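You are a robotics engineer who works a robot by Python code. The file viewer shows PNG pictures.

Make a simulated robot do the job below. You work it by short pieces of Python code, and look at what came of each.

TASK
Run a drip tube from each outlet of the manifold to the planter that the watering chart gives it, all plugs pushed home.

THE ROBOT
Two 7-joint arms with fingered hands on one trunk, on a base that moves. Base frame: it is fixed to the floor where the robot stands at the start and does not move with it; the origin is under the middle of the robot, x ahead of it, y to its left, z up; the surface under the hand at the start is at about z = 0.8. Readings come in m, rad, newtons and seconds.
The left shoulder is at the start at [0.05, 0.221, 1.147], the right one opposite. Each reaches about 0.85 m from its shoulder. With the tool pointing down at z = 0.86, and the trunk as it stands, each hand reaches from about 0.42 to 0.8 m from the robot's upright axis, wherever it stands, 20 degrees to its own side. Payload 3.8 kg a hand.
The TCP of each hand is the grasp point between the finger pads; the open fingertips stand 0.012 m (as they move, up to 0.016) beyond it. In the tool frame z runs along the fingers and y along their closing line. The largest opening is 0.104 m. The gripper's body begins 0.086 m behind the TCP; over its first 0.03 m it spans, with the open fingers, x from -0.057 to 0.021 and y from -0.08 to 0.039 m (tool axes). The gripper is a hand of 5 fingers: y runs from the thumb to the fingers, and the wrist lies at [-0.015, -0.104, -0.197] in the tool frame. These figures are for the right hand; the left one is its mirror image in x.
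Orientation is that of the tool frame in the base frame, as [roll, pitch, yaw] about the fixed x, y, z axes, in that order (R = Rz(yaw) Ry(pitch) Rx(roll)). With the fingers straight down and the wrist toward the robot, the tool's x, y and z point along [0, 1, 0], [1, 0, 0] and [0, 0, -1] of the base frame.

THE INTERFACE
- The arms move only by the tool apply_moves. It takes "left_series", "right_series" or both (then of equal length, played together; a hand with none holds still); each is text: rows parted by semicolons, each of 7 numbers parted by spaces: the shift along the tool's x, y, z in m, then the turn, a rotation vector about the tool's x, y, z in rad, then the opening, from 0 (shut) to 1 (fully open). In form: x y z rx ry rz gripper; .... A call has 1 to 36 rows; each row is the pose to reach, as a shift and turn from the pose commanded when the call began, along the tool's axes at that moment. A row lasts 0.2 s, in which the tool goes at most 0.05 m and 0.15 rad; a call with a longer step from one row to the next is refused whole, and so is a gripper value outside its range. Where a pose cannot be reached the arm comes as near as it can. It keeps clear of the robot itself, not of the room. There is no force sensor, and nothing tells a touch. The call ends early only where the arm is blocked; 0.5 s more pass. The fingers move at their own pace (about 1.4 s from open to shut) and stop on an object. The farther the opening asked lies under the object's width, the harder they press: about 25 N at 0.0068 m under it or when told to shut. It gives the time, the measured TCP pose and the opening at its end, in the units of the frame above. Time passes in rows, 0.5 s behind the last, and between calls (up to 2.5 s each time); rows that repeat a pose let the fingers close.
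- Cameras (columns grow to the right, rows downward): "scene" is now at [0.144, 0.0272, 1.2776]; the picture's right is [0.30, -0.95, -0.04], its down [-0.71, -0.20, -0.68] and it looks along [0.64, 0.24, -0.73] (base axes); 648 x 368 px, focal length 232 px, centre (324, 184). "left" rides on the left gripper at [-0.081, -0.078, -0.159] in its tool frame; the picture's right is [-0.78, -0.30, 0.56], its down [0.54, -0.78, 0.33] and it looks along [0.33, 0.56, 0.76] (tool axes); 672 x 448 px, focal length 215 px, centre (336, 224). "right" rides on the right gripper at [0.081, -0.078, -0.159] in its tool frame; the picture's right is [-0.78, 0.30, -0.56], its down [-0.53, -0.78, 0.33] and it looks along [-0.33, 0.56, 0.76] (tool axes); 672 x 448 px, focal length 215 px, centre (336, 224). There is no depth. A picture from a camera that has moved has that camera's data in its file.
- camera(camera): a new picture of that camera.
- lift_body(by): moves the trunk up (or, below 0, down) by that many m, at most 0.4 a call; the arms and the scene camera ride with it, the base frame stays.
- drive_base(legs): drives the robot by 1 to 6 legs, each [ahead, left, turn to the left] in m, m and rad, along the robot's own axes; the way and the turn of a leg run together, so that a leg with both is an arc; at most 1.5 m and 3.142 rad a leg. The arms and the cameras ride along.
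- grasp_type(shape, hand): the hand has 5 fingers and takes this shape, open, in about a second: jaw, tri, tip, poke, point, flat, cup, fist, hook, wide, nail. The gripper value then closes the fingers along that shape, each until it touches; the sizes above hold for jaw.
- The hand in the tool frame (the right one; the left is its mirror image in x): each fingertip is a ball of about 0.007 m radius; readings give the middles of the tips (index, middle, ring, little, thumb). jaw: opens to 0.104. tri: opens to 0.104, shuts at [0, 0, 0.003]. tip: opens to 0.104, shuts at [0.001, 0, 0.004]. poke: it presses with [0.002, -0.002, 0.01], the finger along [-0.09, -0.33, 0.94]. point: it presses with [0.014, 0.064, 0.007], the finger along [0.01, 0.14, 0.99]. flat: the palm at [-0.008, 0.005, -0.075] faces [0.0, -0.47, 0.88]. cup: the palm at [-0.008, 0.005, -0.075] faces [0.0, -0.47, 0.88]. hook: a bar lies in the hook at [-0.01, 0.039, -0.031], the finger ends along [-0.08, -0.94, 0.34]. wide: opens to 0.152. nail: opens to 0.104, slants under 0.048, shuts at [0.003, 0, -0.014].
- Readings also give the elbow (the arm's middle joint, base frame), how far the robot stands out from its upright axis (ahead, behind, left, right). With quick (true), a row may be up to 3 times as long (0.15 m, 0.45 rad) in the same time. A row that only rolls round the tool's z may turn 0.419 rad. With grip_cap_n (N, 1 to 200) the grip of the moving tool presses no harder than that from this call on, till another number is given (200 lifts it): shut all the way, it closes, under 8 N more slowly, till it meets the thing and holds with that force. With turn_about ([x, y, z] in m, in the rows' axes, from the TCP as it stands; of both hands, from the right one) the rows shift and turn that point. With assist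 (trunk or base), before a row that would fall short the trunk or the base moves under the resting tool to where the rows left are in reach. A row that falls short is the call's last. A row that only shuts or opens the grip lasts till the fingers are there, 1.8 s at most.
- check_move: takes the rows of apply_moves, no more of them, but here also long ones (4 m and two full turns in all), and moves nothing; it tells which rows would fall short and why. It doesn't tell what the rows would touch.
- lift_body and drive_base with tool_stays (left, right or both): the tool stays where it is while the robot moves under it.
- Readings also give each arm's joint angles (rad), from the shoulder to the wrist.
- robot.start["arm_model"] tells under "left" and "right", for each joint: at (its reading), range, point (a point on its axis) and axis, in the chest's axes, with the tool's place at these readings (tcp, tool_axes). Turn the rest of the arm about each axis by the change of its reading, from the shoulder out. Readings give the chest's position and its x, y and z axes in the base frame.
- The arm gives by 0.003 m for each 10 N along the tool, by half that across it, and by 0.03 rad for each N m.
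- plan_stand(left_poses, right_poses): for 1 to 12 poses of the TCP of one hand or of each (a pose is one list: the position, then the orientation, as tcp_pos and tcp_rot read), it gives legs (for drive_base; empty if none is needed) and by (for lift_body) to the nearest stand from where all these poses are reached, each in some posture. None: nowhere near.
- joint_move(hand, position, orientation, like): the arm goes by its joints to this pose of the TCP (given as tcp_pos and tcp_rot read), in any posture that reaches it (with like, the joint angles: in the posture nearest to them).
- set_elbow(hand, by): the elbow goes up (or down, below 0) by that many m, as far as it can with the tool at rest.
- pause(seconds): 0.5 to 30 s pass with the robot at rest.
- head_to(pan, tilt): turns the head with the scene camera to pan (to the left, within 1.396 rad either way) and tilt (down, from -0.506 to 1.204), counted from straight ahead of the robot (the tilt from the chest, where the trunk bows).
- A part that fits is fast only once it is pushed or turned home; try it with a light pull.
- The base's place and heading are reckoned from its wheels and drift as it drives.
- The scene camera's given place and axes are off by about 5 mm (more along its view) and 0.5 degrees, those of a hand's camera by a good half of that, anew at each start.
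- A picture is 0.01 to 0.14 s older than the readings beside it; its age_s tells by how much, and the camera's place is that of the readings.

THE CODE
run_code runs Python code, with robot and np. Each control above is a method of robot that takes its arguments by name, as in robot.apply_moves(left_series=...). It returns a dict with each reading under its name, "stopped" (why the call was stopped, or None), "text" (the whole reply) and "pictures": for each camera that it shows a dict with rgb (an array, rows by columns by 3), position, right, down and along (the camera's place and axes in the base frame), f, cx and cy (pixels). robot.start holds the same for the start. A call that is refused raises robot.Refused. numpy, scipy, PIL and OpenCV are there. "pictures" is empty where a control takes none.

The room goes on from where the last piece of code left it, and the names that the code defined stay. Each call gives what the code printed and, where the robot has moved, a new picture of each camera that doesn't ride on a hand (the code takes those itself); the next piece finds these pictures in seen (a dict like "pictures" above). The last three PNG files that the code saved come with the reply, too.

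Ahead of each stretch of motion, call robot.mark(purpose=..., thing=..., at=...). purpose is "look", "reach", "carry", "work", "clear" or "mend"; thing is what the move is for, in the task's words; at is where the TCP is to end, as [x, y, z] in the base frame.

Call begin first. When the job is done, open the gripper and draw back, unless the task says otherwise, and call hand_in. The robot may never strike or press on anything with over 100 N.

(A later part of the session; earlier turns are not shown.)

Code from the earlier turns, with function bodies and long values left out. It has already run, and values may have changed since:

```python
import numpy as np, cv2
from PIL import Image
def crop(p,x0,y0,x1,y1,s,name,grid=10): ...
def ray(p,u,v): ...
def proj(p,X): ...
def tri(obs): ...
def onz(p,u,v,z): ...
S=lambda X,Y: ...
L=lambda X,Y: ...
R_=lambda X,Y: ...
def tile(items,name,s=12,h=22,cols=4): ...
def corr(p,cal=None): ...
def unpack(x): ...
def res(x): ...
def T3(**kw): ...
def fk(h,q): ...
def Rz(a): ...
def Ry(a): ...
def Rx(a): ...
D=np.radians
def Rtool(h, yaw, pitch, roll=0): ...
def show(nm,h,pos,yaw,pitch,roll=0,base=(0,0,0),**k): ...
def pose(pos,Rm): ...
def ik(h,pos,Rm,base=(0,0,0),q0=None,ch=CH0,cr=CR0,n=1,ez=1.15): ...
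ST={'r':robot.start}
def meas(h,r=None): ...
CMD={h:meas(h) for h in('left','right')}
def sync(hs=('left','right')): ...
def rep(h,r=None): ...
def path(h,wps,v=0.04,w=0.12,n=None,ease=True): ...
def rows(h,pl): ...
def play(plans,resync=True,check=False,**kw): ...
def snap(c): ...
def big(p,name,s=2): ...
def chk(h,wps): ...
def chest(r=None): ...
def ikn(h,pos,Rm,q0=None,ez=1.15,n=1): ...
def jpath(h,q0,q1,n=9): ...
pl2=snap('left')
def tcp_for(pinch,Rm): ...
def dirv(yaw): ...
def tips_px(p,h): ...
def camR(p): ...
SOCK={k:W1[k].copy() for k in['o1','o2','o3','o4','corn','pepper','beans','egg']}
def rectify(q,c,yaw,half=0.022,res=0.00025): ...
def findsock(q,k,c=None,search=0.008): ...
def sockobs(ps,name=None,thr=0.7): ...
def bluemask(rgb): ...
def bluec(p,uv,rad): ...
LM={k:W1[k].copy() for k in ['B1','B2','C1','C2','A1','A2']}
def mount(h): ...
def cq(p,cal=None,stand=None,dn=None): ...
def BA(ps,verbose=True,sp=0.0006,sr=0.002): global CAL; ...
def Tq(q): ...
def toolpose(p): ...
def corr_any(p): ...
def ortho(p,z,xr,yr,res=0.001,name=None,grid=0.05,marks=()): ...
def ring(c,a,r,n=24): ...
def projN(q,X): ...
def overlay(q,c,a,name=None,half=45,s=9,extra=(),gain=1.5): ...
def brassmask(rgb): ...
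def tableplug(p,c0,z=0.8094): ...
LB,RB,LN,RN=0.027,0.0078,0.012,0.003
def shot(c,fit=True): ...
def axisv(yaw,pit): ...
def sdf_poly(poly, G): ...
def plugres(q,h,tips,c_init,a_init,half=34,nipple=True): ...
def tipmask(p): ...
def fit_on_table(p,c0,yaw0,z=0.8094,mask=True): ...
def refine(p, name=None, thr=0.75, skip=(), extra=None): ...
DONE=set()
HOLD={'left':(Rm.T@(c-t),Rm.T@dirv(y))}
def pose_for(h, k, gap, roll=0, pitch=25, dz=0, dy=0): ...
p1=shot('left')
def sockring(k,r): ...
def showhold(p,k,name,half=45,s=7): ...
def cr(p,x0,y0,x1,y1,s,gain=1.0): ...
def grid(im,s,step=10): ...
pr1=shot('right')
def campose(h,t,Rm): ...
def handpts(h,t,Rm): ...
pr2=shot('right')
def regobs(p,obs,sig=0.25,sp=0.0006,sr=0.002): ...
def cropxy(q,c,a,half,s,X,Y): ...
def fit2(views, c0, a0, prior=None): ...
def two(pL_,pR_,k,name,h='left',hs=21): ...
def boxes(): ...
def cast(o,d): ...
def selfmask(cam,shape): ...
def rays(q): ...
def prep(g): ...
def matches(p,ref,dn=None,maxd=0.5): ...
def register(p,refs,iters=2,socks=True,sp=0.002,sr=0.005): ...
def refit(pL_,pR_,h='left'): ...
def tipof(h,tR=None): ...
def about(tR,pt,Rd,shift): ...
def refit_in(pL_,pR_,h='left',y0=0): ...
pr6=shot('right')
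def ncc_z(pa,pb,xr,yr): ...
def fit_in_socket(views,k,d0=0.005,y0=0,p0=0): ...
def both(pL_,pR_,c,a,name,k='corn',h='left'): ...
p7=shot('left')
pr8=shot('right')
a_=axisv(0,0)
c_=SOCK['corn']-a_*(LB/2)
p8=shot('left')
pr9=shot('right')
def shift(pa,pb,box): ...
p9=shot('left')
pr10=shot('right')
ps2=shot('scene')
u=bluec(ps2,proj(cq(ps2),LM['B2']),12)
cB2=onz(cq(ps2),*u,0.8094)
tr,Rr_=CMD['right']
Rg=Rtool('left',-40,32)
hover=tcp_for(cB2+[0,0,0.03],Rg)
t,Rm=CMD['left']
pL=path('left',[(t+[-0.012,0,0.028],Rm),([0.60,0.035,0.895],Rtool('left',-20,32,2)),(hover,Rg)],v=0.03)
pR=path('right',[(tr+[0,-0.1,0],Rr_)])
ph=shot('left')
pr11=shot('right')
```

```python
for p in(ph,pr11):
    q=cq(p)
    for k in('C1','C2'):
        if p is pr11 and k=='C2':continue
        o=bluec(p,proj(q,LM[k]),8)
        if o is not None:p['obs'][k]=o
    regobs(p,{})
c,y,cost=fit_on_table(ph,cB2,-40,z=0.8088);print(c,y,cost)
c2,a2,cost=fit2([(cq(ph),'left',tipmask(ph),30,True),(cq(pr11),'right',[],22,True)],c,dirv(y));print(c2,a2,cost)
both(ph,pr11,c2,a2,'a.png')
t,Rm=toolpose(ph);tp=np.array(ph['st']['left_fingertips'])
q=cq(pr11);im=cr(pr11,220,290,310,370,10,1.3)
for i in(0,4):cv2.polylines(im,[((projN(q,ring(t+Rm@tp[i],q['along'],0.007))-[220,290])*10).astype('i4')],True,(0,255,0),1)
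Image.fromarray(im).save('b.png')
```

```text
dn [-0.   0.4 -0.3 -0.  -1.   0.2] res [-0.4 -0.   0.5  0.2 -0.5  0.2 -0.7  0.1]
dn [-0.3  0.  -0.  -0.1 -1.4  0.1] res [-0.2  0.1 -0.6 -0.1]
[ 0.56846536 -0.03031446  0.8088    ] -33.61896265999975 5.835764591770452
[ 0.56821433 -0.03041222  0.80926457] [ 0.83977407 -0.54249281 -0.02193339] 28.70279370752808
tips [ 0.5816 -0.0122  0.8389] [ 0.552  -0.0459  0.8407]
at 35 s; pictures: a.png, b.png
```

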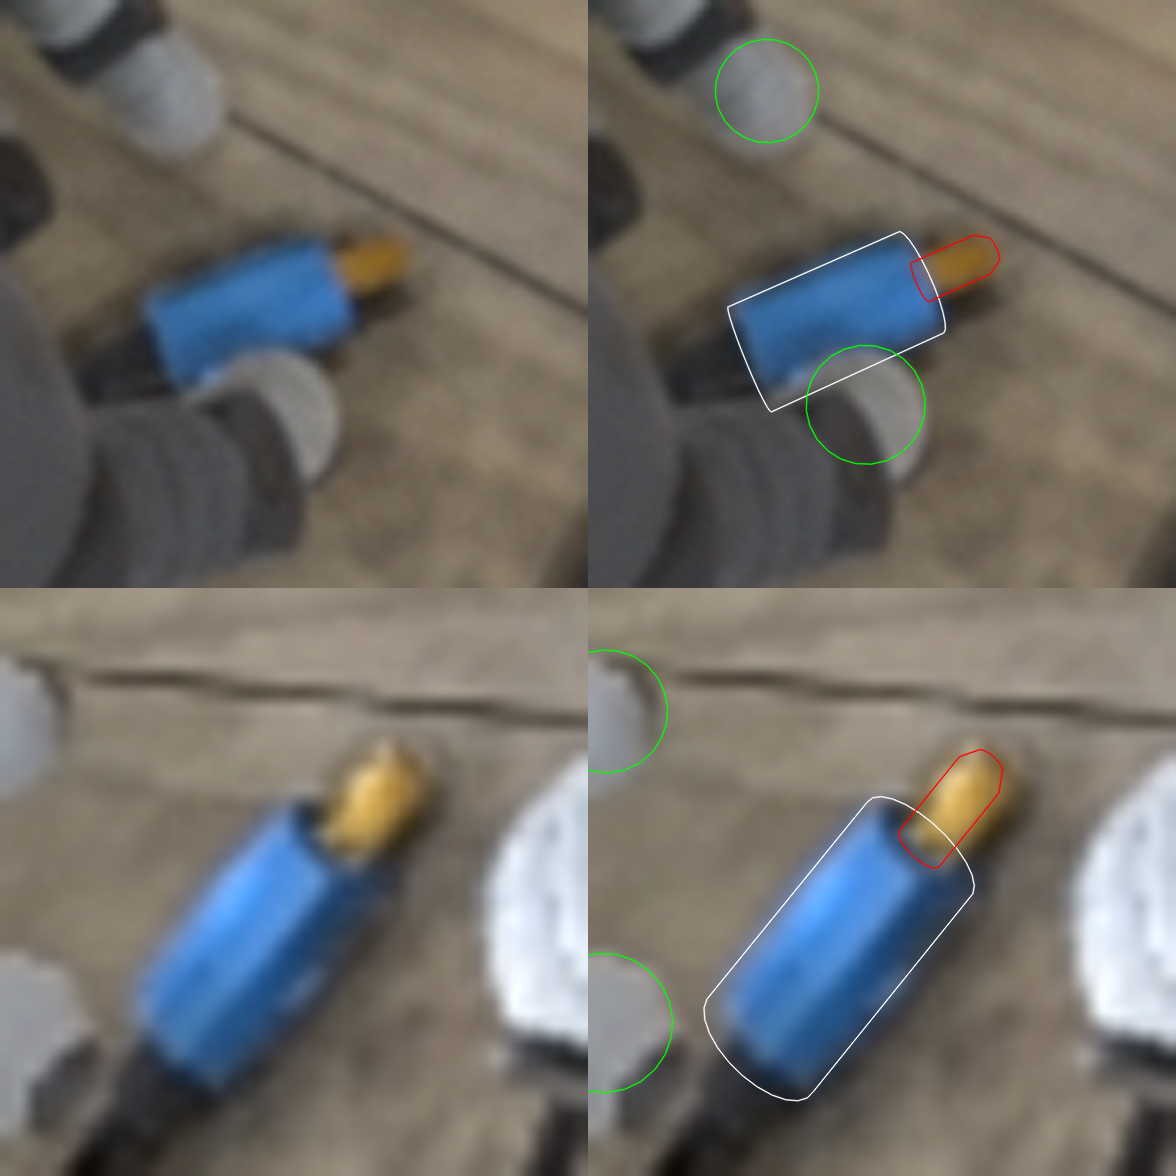

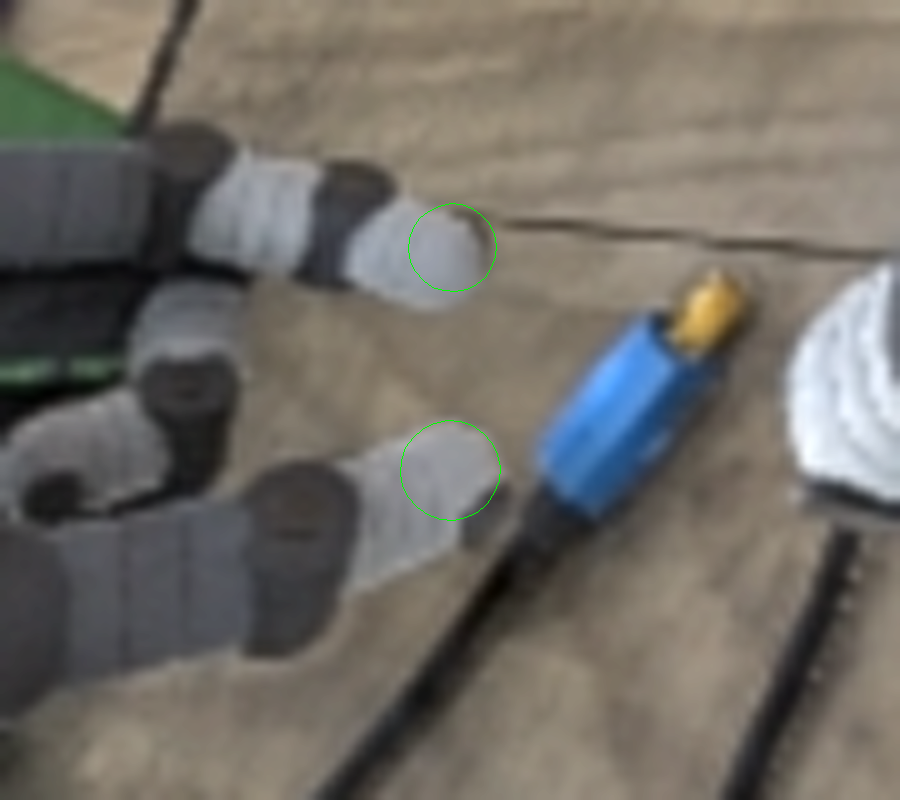

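```python
PINS={'left':np.array([0,-0.0017,0.0035]),'right':np.array([0,-0.0008,0.0035])}
def tcp_for(pinch,Rm,h='left'): return np.array(pinch)-Rm@PINS[h]
CMD['left']=toolpose(ph)
Rg=Rtool('left',-33.3,32);pin=np.array([0.5684,-0.0303,0.8063])-0.0012*dirv(-33.3)
pL=path('left',[(tcp_for(pin+[0,0,0.018],Rg),Rg),(tcp_for(pin,Rg),Rg)],v=0.011)
pL+=[(pL[-1][0],Rg,0.0)]
play({'left':pL},resync=False)
pg2=shot('left');refine(pg2);register(pg2,[ph]);pr12=shot('right');pr12['obs']=dict(pr11['obs']);refine(pr12)
c2,a2,cost=fit2([(cq(pg2),'left',tipmask(pg2),34,True),(cq(pr12),'right',tipmask(pg2)[1:],22,True)],c2,a2);print(c2,a2,cost)
both(pg2,pr12,c2,a2,'a.png')
```

```text
left 7 rows; err mm [2.3 1.6 3.8] deg [ 0.21 -0.52 -0.02]
left t 37.5 stopped None pos [ 0.5691 -0.0256  0.8131] gap 0.0152 elbow [0.4005, 0.2393, 1.125] q [1.676, 0.161, -2.056, 1.749, -2.44, 1.545, -0.133]
   tips [[-0.0001, 0.0189, 0.0053], [0.0092, -0.0036, -0.0472], [0.0252, -0.0066, -0.0548], [0.0365, -0.0081, -0.062], [-0.0003, -0.0169, 0.0031]] chest [0.0688, 0.0001, 1.1535] base [0.0547, -0.0025, -0.003]
reg ['o1', 'pepper'] dn [ 0.  -0.2  0.   0.1  0.4  0.1] res px [ 0.03  0.   -0.01 -0.02]
register [295] med px 1.28 dn [ 0.1 -1.8  0.9 -9.5  0.2  4.9]
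reg ['pepper'] dn [-0.6 -0.3 -0.   1.4 -3.   0.2] res px [-0.14 -0.09]
[ 0.5681702  -0.0304987   0.80942224] [ 0.82570713 -0.56407896 -0.0047607 ] 32.735335421064406
tips [ 0.5808 -0.0106  0.8073] [ 0.5603 -0.0399  0.8092]
at 37 s; pictures: scene, a.png
```

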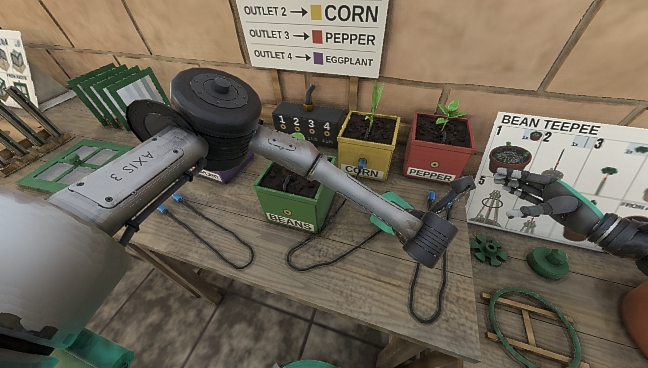

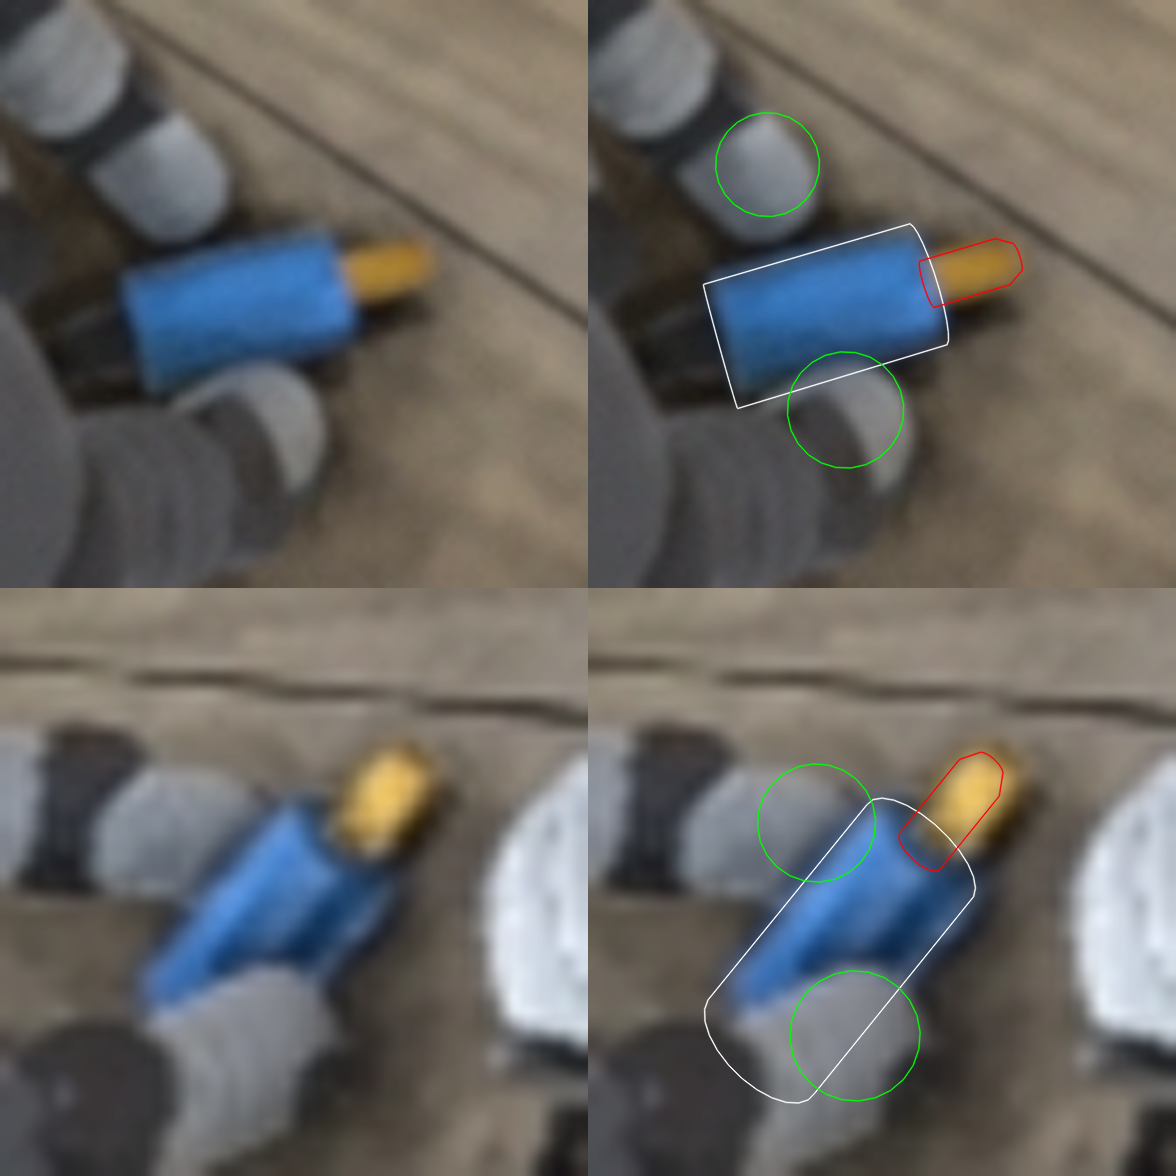

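```python
t,Rm=CMD['left']
sh=np.array([-0.0012,-0.0018,0.0028])
play({'left':[(t+sh,Rm,0.0),(t+sh,Rm,0.0),(t+sh,Rm,0.0)]},resync=False)
pg2=shot('left');refine(pg2)
def addplugs(p,ks):
    q=cq(p)
    for k in ks:
        o=bluec(p,proj(q,LM[k]),8)
        if o is not None:p['obs'][k]=o
    regobs(p,{})
addplugs(pg2,['C1','C2']);pr12=shot('right');refine(pr12);addplugs(pr12,['C1'])
c2,a2,cost=fit2([(cq(pg2),'left',tipmask(pg2),34,True),(cq(pr12),'right',tipmask(pg2)[1:],22,True)],c2,a2);print(c2,a2,cost)
both(pg2,pr12,c2,a2,'a.png')
t,Rm=toolpose(pg2);print('in tool',Rm.T@(c2-t),Rm.T@a2)
```

```text
left 3 rows; err mm [-0.2 -0.7  0.4] deg [ 0.11 -0.24 -0.23]
left t 38.5 stopped None pos [ 0.5654 -0.0297  0.8125] gap 0.0059 elbow [0.3986, 0.2371, 1.1233] q [1.674, 0.154, -2.053, 1.749, -2.435, 1.545, -0.133]
   tips [[-0.0013, 0.0105, 0.0041], [0.0071, -0.0027, -0.053], [0.0243, -0.0068, -0.0607], [0.0363, -0.0067, -0.0673], [-0.0011, -0.0109, 0.002]] chest [0.069, -0.0005, 1.1531] base [0.0547, -0.0026, -0.003]
reg ['o1', 'pepper'] dn [-0.5 -0.4  0.4 -0.1 -0.6 -0.7] res px [ 0.03  0.02 -0.07 -0.06]
dn [-0.6 -0.4  0.4 -0.  -0.6 -0.5] res [ 0.1  0.2  0.  -0.3 -1.   0.1 -1.  -0. ]
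reg ['pepper'] dn [-0.4 -0.1 -0.   0.5 -2.   0.1] res px [-0.11 -0.04]
dn [-0.5 -0.1 -0.   0.5 -2.1  0.2] res [-0.3 -0.1 -0.6 -0.1]
[ 0.5662788  -0.03384921  0.80961978] [ 0.81721558 -0.57471391 -0.04315806] 30.606082685713886
tips [ 0.5741 -0.0216  0.8089] [ 0.5612 -0.0388  0.8105]
in tool [-0.00188707 -0.00396993  0.00358786] [-0.82333538 -0.03030999  0.56674523]
at 39 s; pictures: scene, a.png
```

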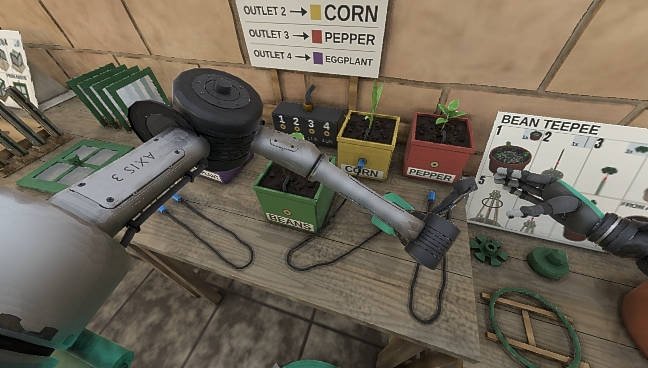

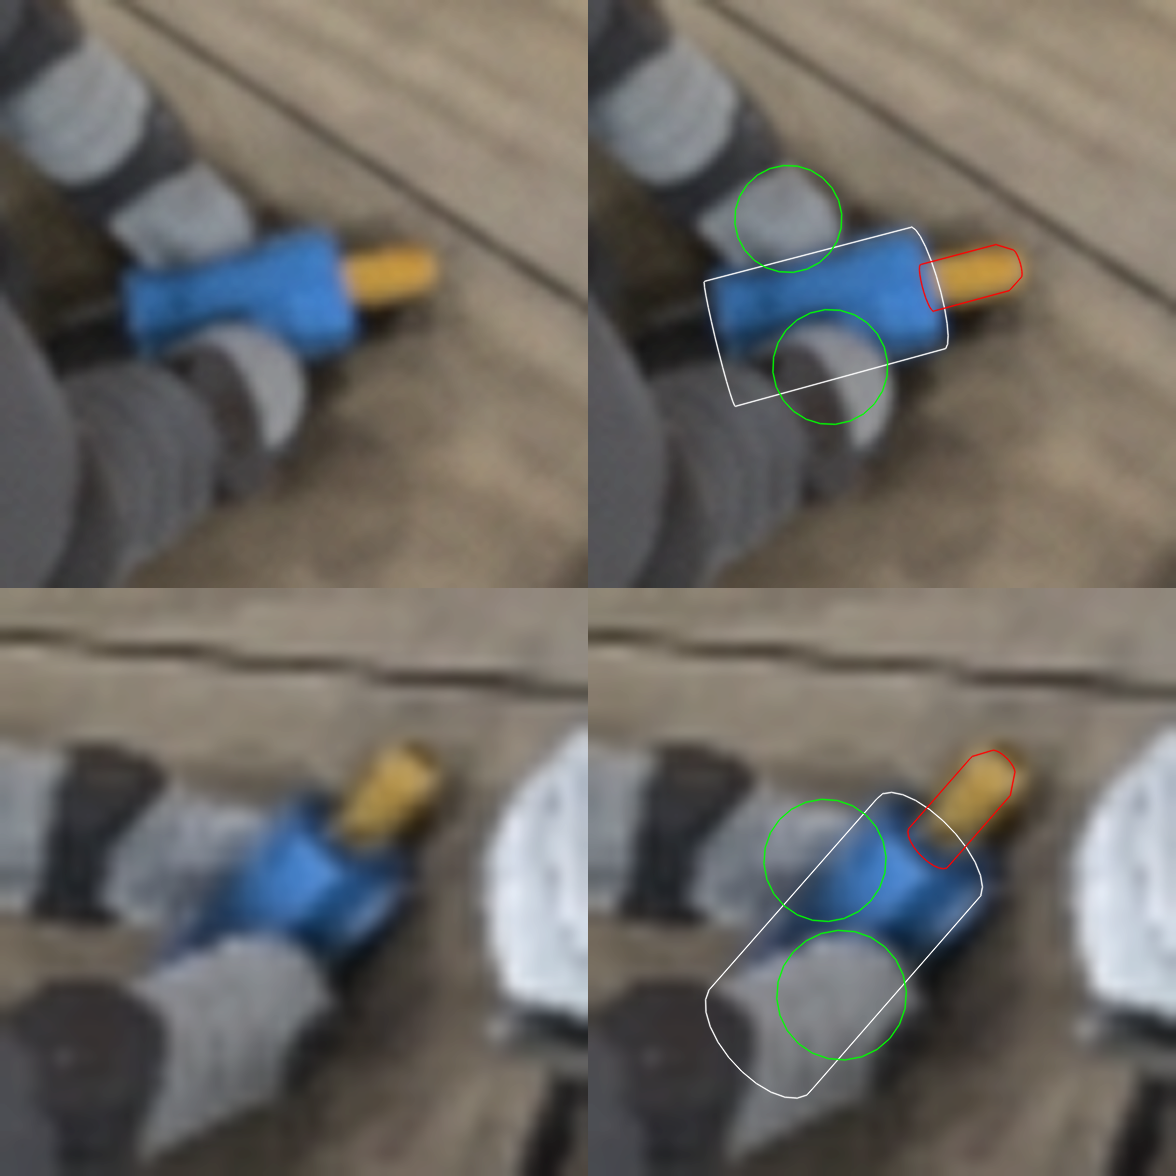

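```python
t,Rm=toolpose(pg2);cT,yT,_=fit_on_table(pg2,c2,-35,z=0.8088);HOLD['left']=(Rm.T@(cT-t),Rm.T@dirv(yT));print(HOLD['left'])
print('corn small leaf tip',tri([(cq(p1),808/2,231/2),(cq(pl2),646/2,351/2),(cq(pr1),280/2,94/2)]))
print('corn emitter top',tri([(cq(p1),850/2,362/2),(cq(pl2),678/2,372/2),(cq(pr1),308/2,138/2)]))
print('corn left leaf',tri([(cq(pl2),650/2,207/2),(cq(pr11),345/2,381/2)]))
CMD['left']=(t,Rm)
ps_,Rs_=pose_for('left','o2',0.025,roll=-18,pitch=32)
wps=[(t+[0,0,0.02],Rm),([0.62,0.0,0.90],Rtool('left',-10,30)),([0.66,0.07,0.975],Rtool('left',10,28,-10)),([0.695,0.15,0.99],Rtool('left',18,28,-18)),([0.72,0.22,0.975],Rtool('left',15,28,-20)),([0.722,0.30,0.92],Rtool('left',6,30,-20)),(ps_,Rs_)]
pL=path('left',wps,v=0.03);play({'left':pL},check=True)
q=ST['r']['left_joint angles']
for w in wps:
    q,e,el,wr=ikn('left',w[0],w[1],q0=q,ez=1.14);print(np.round(w[0],3),round(e,3),q.round(2),el.round(2),wr.round(3))
```

```text
(array([-0.00170936, -0.00335078,  0.00444628]), array([-0.84578071, -0.06336973,  0.52975398]))
corn small leaf tip (array([0.68552063, 0.10512642, 0.97749973]), [array([-1.,  1.]), array([-0.3, -0.5]), array([0.4, 0.3])])
corn emitter top (array([0.69630569, 0.09396398, 0.94482611]), [array([ 1.8, -3.4]), array([-1.1,  1.8]), array([1.6, 0.4])])
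corn left leaf (array([0.71114436, 0.09512771, 1.05911406]), [array([ 0.2, -0.4]), array([0. , 0.2])])
21 rows every row is in reach
left fingertips at the last pose, as now bent (base frame): [[0.728, 0.337, 0.85], [0.691, 0.336, 0.897], [0.673, 0.33, 0.896], [0.66, 0.329, 0.896], [0.728, 0.316, 0.859]]
[ 0.566 -0.029  0.832] 0.0 [ 1.74  0.16 -2.05  1.79 -2.38  1.55 -0.13] [0.4  0.24 1.14] [ 0.41  -0.052  0.99 ]
[0.62 0.   0.9 ] 0.0 [ 1.73  0.11 -1.84  1.49 -2.18  1.8  -0.18] [0.4  0.22 1.15] [ 0.492 -0.083  1.063]
[0.66  0.07  0.975] 0.0 [ 1.72  0.24 -1.56  1.36 -2.12  1.95 -0.18] [0.4  0.26 1.15] [ 0.569 -0.021  1.158]
[0.695 0.15  0.99 ] 0.0 [ 1.71  0.42 -1.47  1.34 -2.11  1.87 -0.21] [0.39 0.31 1.15] [0.609 0.072 1.181]
[0.72  0.22  0.975] 0.0 [ 1.7   0.58 -1.49  1.33 -2.12  1.71 -0.37] [0.37 0.36 1.15] [0.628 0.153 1.168]
[0.722 0.3   0.92 ] 0.0 [ 1.69  0.81 -1.66  1.42 -2.11  1.4  -0.52] [0.33 0.41 1.14] [0.615 0.246 1.109]
[0.723 0.331 0.857] 0.0 [ 1.71  0.82 -1.87  1.37 -2.12  1.2  -0.49] [0.33 0.41 1.14] [0.612 0.274 1.043]
at 39 s; pictures: scene
```

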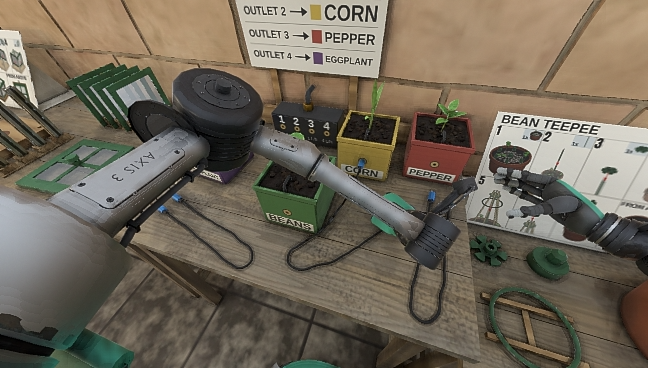

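```python
wps=[(t+[0,0,0.018],Rm),([0.61,0.0,0.89],Rtool('left',-12,30)),([0.645,0.07,0.952],Rtool('left',8,28,-10)),([0.662,0.135,0.965],Rtool('left',16,28,-18)),([0.708,0.20,0.96],Rtool('left',15,28,-20)),([0.722,0.295,0.915],Rtool('left',6,30,-20)),(ps_,Rs_)]
pL=path('left',wps,v=0.03);play({'left':pL},check=True)
robot.mark(purpose='carry',thing='corn tube plug to outlet 2 of the manifold',at=list(pose_for('left','o2',-LN,roll=-18,pitch=32)[0]))
play({'left':pL},resync=False,grip_cap_n=14)
m1=shot('left');refine(m1);big(m1,'a.png');showhold(m1,'o2','b.png',half=55,s=6);pr13=shot('right');big(pr13,'c.png')
```

```text
20 rows every row is in reach
left fingertips at the last pose, as now bent (base frame): [[0.728, 0.337, 0.85], [0.691, 0.336, 0.897], [0.673, 0.33, 0.896], [0.66, 0.329, 0.896], [0.728, 0.316, 0.859]]
left 20 rows; err mm [ 3.2 -3.1 -0.5] deg [-0.27  0.17 -0.26]
left t 43.0 stopped None pos [0.7261 0.3279 0.8567] gap 0.0069 elbow [0.3276, 0.4114, 1.1287] q [1.658, 0.813, -1.801, 1.361, -2.147, 1.218, -0.513]
   tips [[-0.0015, 0.0101, 0.0042], [0.0082, -0.0019, -0.0587], [0.0241, -0.0049, -0.0662], [0.0376, -0.0047, -0.0713], [-0.0023, -0.0148, 0.0027]] chest [0.0691, -0.0005, 1.1535] base [0.0547, -0.0025, -0.003]
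reg ['o1', 'o2', 'o3', 'o4'] dn [ 0.5 -1.4  0.2  1.3  0.5 -1.5] res px [-0.02  0.03  0.01  0.02  0.   -0.1   0.07 -0.03]
tip rel socket mm: along -23.8 left -0.6 up -2.8 yaw -0.2 pitch -0.3
at 45 s; pictures: scene, a.png, b.png, c.png
```

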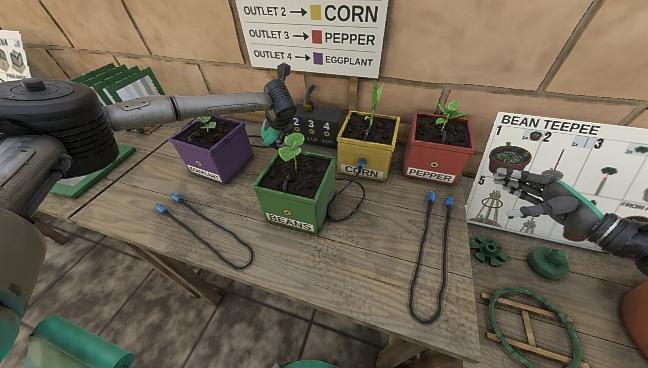

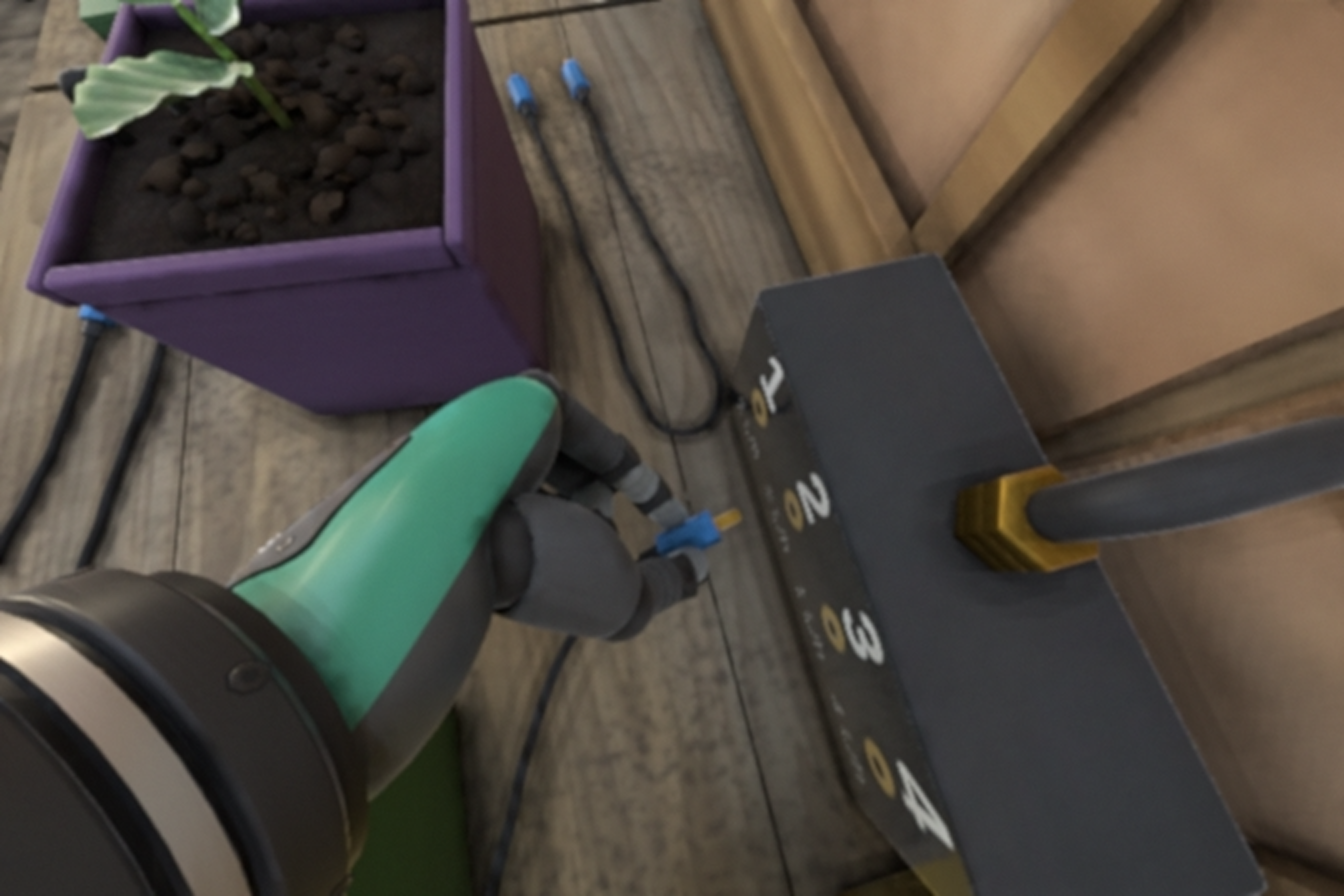

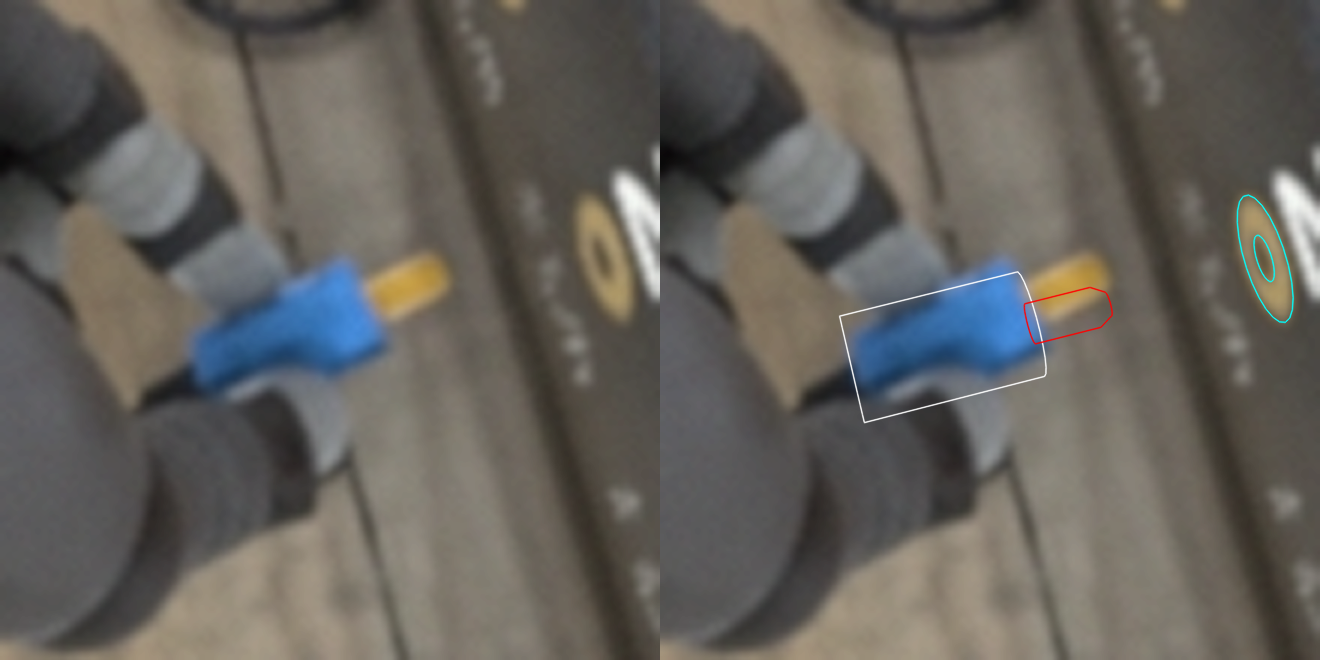

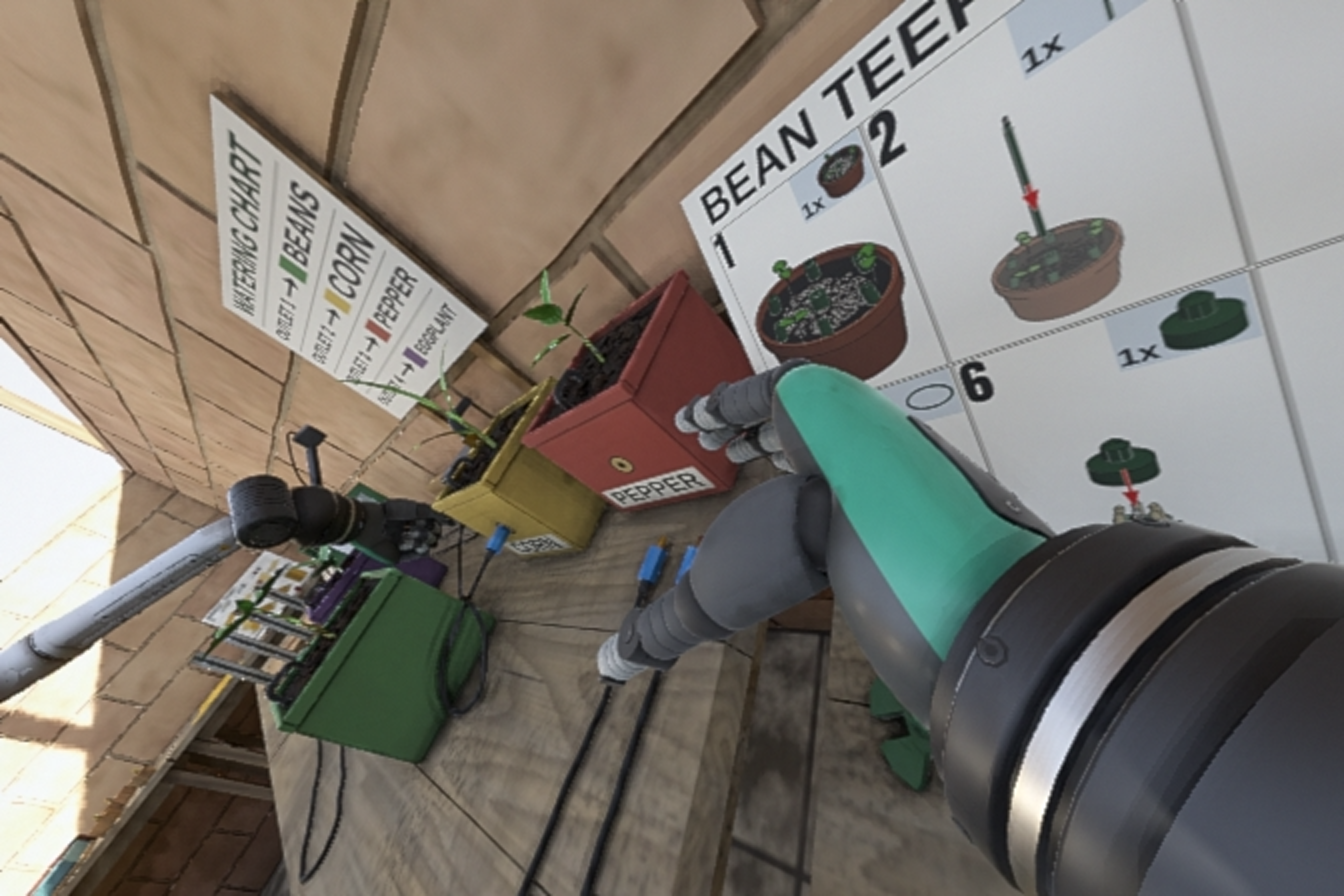

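```python
ps3=shot('scene');refine(ps3);refine(pr13)
t,Rm=toolpose(m1);c=t+Rm@HOLD['left'][0];a=Rm@HOLD['left'][1]
Image.fromarray(np.vstack([overlay(cq(ps3),c,a,half=21,s=14,gain=1.3),overlay(cq(pr13),c,a,half=21,s=14,gain=1.5)])).save('a.png')
Image.fromarray(np.vstack([grid(cr(pg2,305,240,385,300,10,1.7),10),grid(cr(m1,305,240,385,300,10,1.3),10)])).save('b.png')
for pit in(-10,0,10,20,30):
    cc,aa,cost=fit2([(cq(m1),'left',tipmask(m1),34,True)],c,axisv(14,pit),prior=lambda x:np.array([(x[4]-pit)/0.1,(x[2]-c[2])/0.0001]));print(pit,cc.round(4),aa.round(3),round(cost,2))
```

```text
reg ['o2', 'o3', 'o4', 'pepper', 'beans', 'egg'] dn [ 0.  -0.1 -0.1 -0.1  0.7  0.3] res px [ 0.05  0.12 -0.03  0.04  0.05  0.05  0.05 -0.11 -0.07 -0.   -0.02 -0.11]
reg ['pepper'] dn [-0.4 -0.1 -0.   0.5 -2.   0.1] res px [-0.11 -0.04]
-10 [0.7288 0.326  0.8528] [ 0.957  0.231 -0.174] 15.35
0 [0.7288 0.3262 0.8528] [0.976 0.216 0.   ] 9.11
10 [0.7293 0.3263 0.8528] [0.964 0.202 0.174] 8.81
20 [0.7289 0.3261 0.8528] [0.92  0.19  0.342] 12.47
30 [0.7288 0.326  0.8528] [0.85  0.167 0.5  ] 15.86
at 46 s; pictures: a.png, b.png
```

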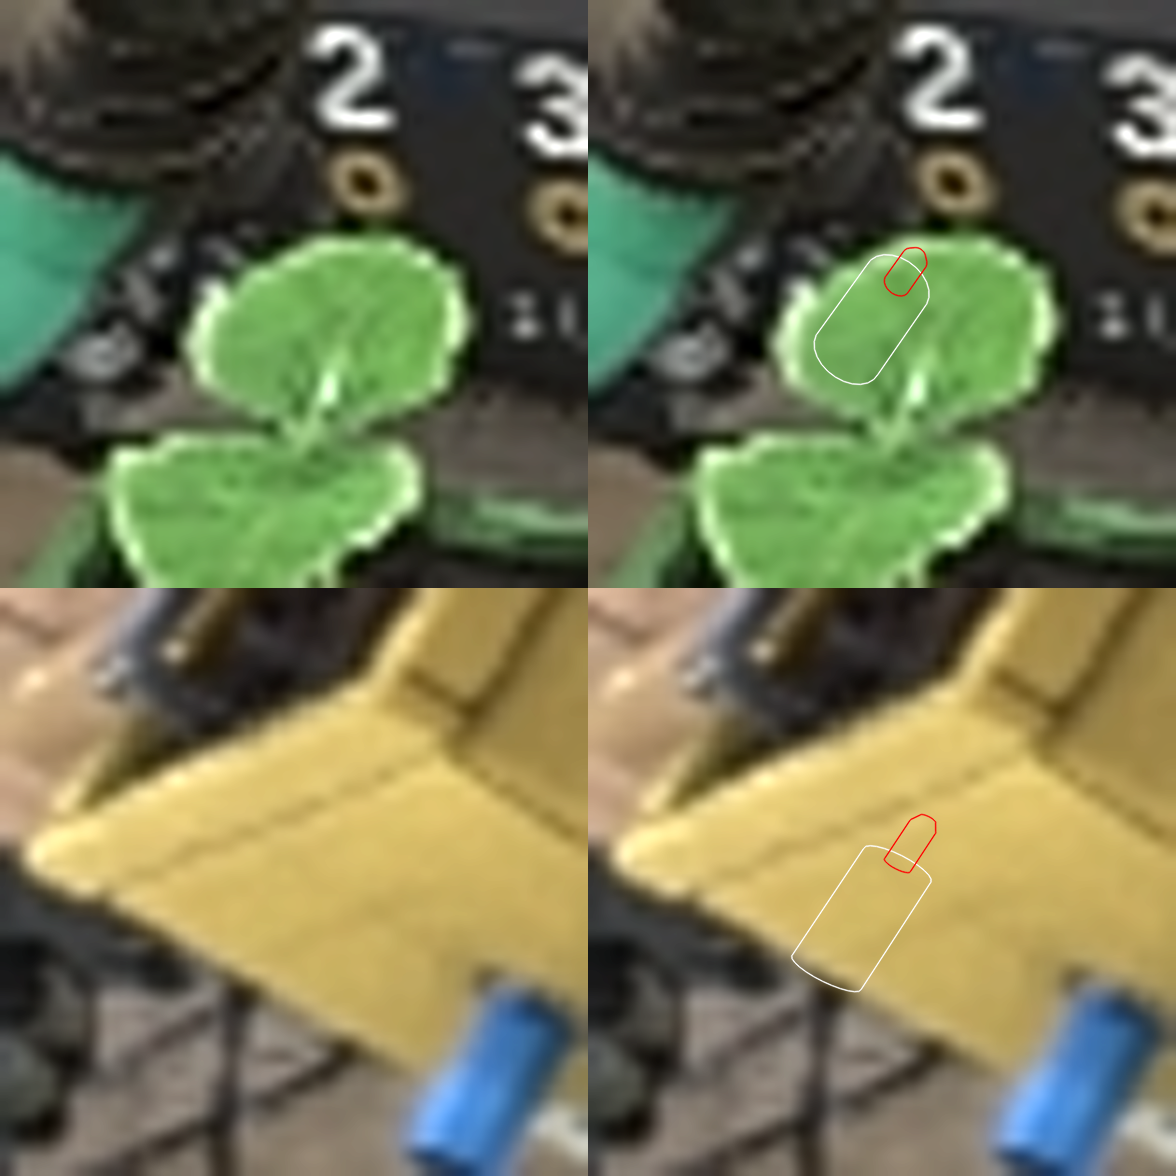

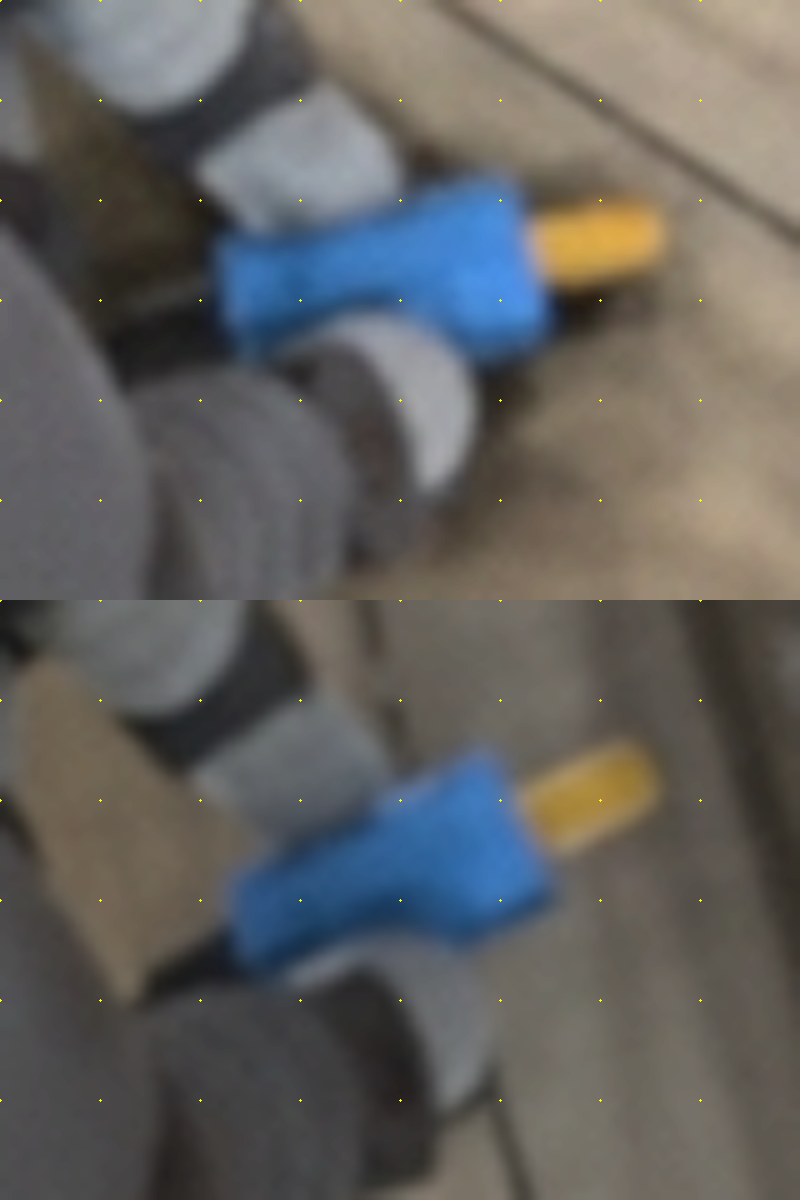

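```python
def fit_hand(p,pit=None,sig=6,z=None,yaw0=None,verbose=True):
    # plug pose from the hand picture alone; depth along the ray stays as held
    h=p['cam'];q=cq(p);t,Rm=toolpose(p);c=t+Rm@HOLD[h][0];a=Rm@HOLD[h][1];d=c-q['position'];d/=np.linalg.norm(d)
    p0=np.degrees(np.arcsin(a[2])) if pit is None else pit
    if yaw0 is not None:a=axisv(yaw0,p0)
    cc,aa,cost=fit2([(q,h,tipmask(p),34,True)],c,a,prior=lambda x:np.array([(x[4]-p0)/sig*1.5,((x[:3]-c)@d)/0.0003]))
    HOLD[h]=(Rm.T@(cc-t),Rm.T@aa)
    if verbose:print('hold',HOLD[h][0].round(4),HOLD[h][1].round(3),'cost %.1f'%cost)
fit_hand(m1,pit=4,yaw0=12);showhold(m1,'o2',None)
CMD['left']=toolpose(m1)
ps_,Rs_=pose_for('left','o2',0.010,roll=-18,pitch=32)
w=about((ps_,Rs_),ps_,Rz(D(4)),[0,0,0])
play({'left':path('left',[w],n=4)},resync=False,grip_cap_n=200)
m2=shot('left');refine(m2);fit_hand(m2);ps4=shot('scene');refine(ps4,skip=('o2',))
def two(pL_,pR_,k,name,hs=21):
    h=pL_['cam'];t,Rm=toolpose(pL_);c=t+Rm@HOLD[h][0];a=Rm@HOLD[h][1]
    A=showhold(pL_,k,None,half=42,s=7)
    B=overlay(cq(pR_),c,a,half=hs,s=294//hs,gain=1.3,extra=[(sockring(k,0.0096),(0,255,255))])
    Image.fromarray(np.vstack([A,B])).save(name)
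two(m2,ps4,'o2','a.png',hs=14)
```

```text
hold [-0.0024 -0.0038  0.005 ] [-0.908  0.116  0.402] cost 8.6
tip rel socket mm: along -23.5 left 4.5 up -0.8 yaw 12.2 pitch 4.3
left 4 rows; err mm [ 3.1 -1.6  1.9] deg [ 0.16 -0.03 -0.15]
left t 47.0 stopped None pos [0.7413 0.3307 0.8595] gap 0.0078 elbow [0.3401, 0.405, 1.13] q [1.662, 0.773, -1.78, 1.227, -2.04, 1.169, -0.787]
   tips [[-0.0008, 0.01, 0.004], [0.0082, -0.0019, -0.0587], [0.0241, -0.0049, -0.0662], [0.0372, -0.0044, -0.0698], [-0.0004, -0.0131, 0.0028]] chest [0.0692, -0.0005, 1.1535] base [0.0547, -0.0025, -0.003]
reg ['o4'] dn [-0.5 -1.2  1.3  3.1 -1.4  0. ] res px [-0.05 -0.07]
hold [-0.0021 -0.0037  0.0049] [-0.927  0.133  0.351] cost 8.5
reg ['o3', 'o4', 'pepper', 'beans', 'egg'] dn [ 0.1 -0.1 -0.   0.1  0.6  0.3] res px [-0.04  0.07  0.04  0.08  0.04 -0.09  0.01  0.04 -0.01 -0.13]
tip rel socket mm: along -8.8 left 2.9 up 1.5 yaw 5.9 pitch 2.7
at 47 s; pictures: scene, a.png
```

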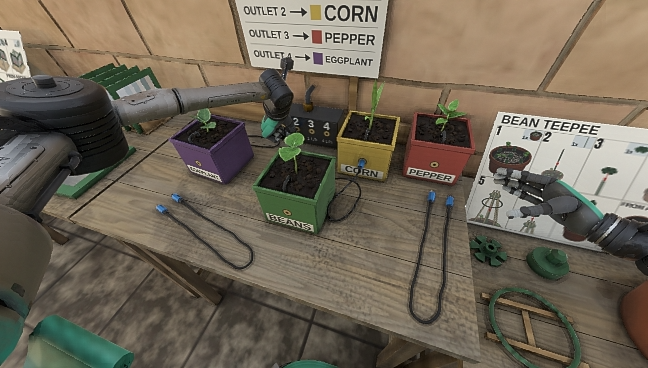

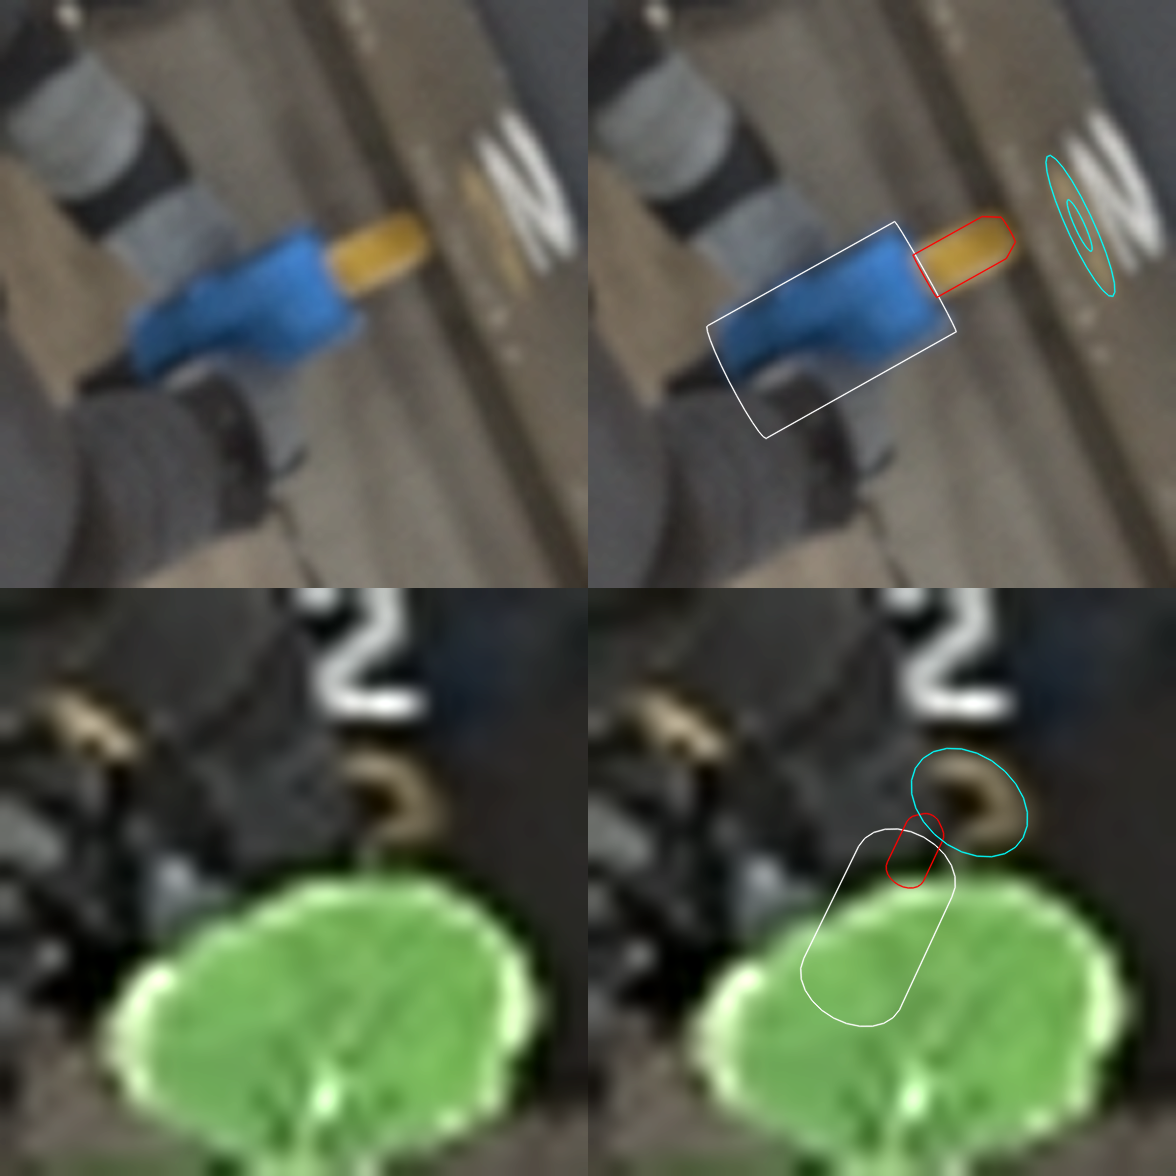

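```python
sync(['right']);tr,Rr_=CMD['right'];tob=np.array([0.53,-0.005,0.892])
q=campose('right',tob,Rr_);print(q['position'].round(3),proj(q,SOCK['o2']-[0.012,0,0]))
pR=path('right',[(tob,Rr_)]);play({'right':pR},check=True)
robot.mark(purpose='look',thing='tilt of the plug before outlet 2',at=list(tob))
play({'right':pR})
pr14=shot('right');refine(pr14);big(pr14,'b.png');m2=shot('left');refine(m2,thr=0.6)
two(m2,pr14,'o2','a.png',hs=14)
```

```text
[ 0.448 -0.148  0.998] [284.70107451 204.05121461]
8 rows every row is in reach
right fingertips at the last pose, as now bent (base frame): [[0.588, 0.0, 0.899], [0.589, -0.002, 0.882], [0.589, -0.009, 0.866], [0.587, -0.03, 0.855], [0.471, -0.002, 0.893]]
right 8 rows; err mm [0.3 5.7 1.2] deg [ 0.   -0.1  -0.11]
right t 48.9 stopped None pos [5.303e-01 7.000e-04 8.932e-01] gap 0.1039 elbow [0.1128, -0.2873, 0.8603] q [0.056, 0.251, -0.222, 1.965, -1.869, 0.719, -2.686]
   tips [[0.0059, 0.0577, 0.003], [-0.0116, 0.0588, 0.0043], [-0.0286, 0.0594, 0.0], [-0.0426, 0.0575, -0.019], [0.0005, -0.0591, 0.0025]] chest [0.0699, -0.0004, 1.1525] base [0.0547, -0.0025, -0.003]
reg ['o2', 'pepper'] dn [ 0.2 -0.4 -0.2  0.9  2.4 -0.5] res px [ 0.07  0.04  0.01 -0.09]
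reg ['o2', 'o3', 'o4'] dn [-0.9 -2.   0.2  2.5 -1.3  0.3] res px [-0.05 -0.31  0.05  0.18 -0.07 -0.04]
tip rel socket mm: along -9.0 left 3.5 up 3.1 yaw 5.9 pitch 2.7
at 50 s; pictures: scene, b.png, a.png
```

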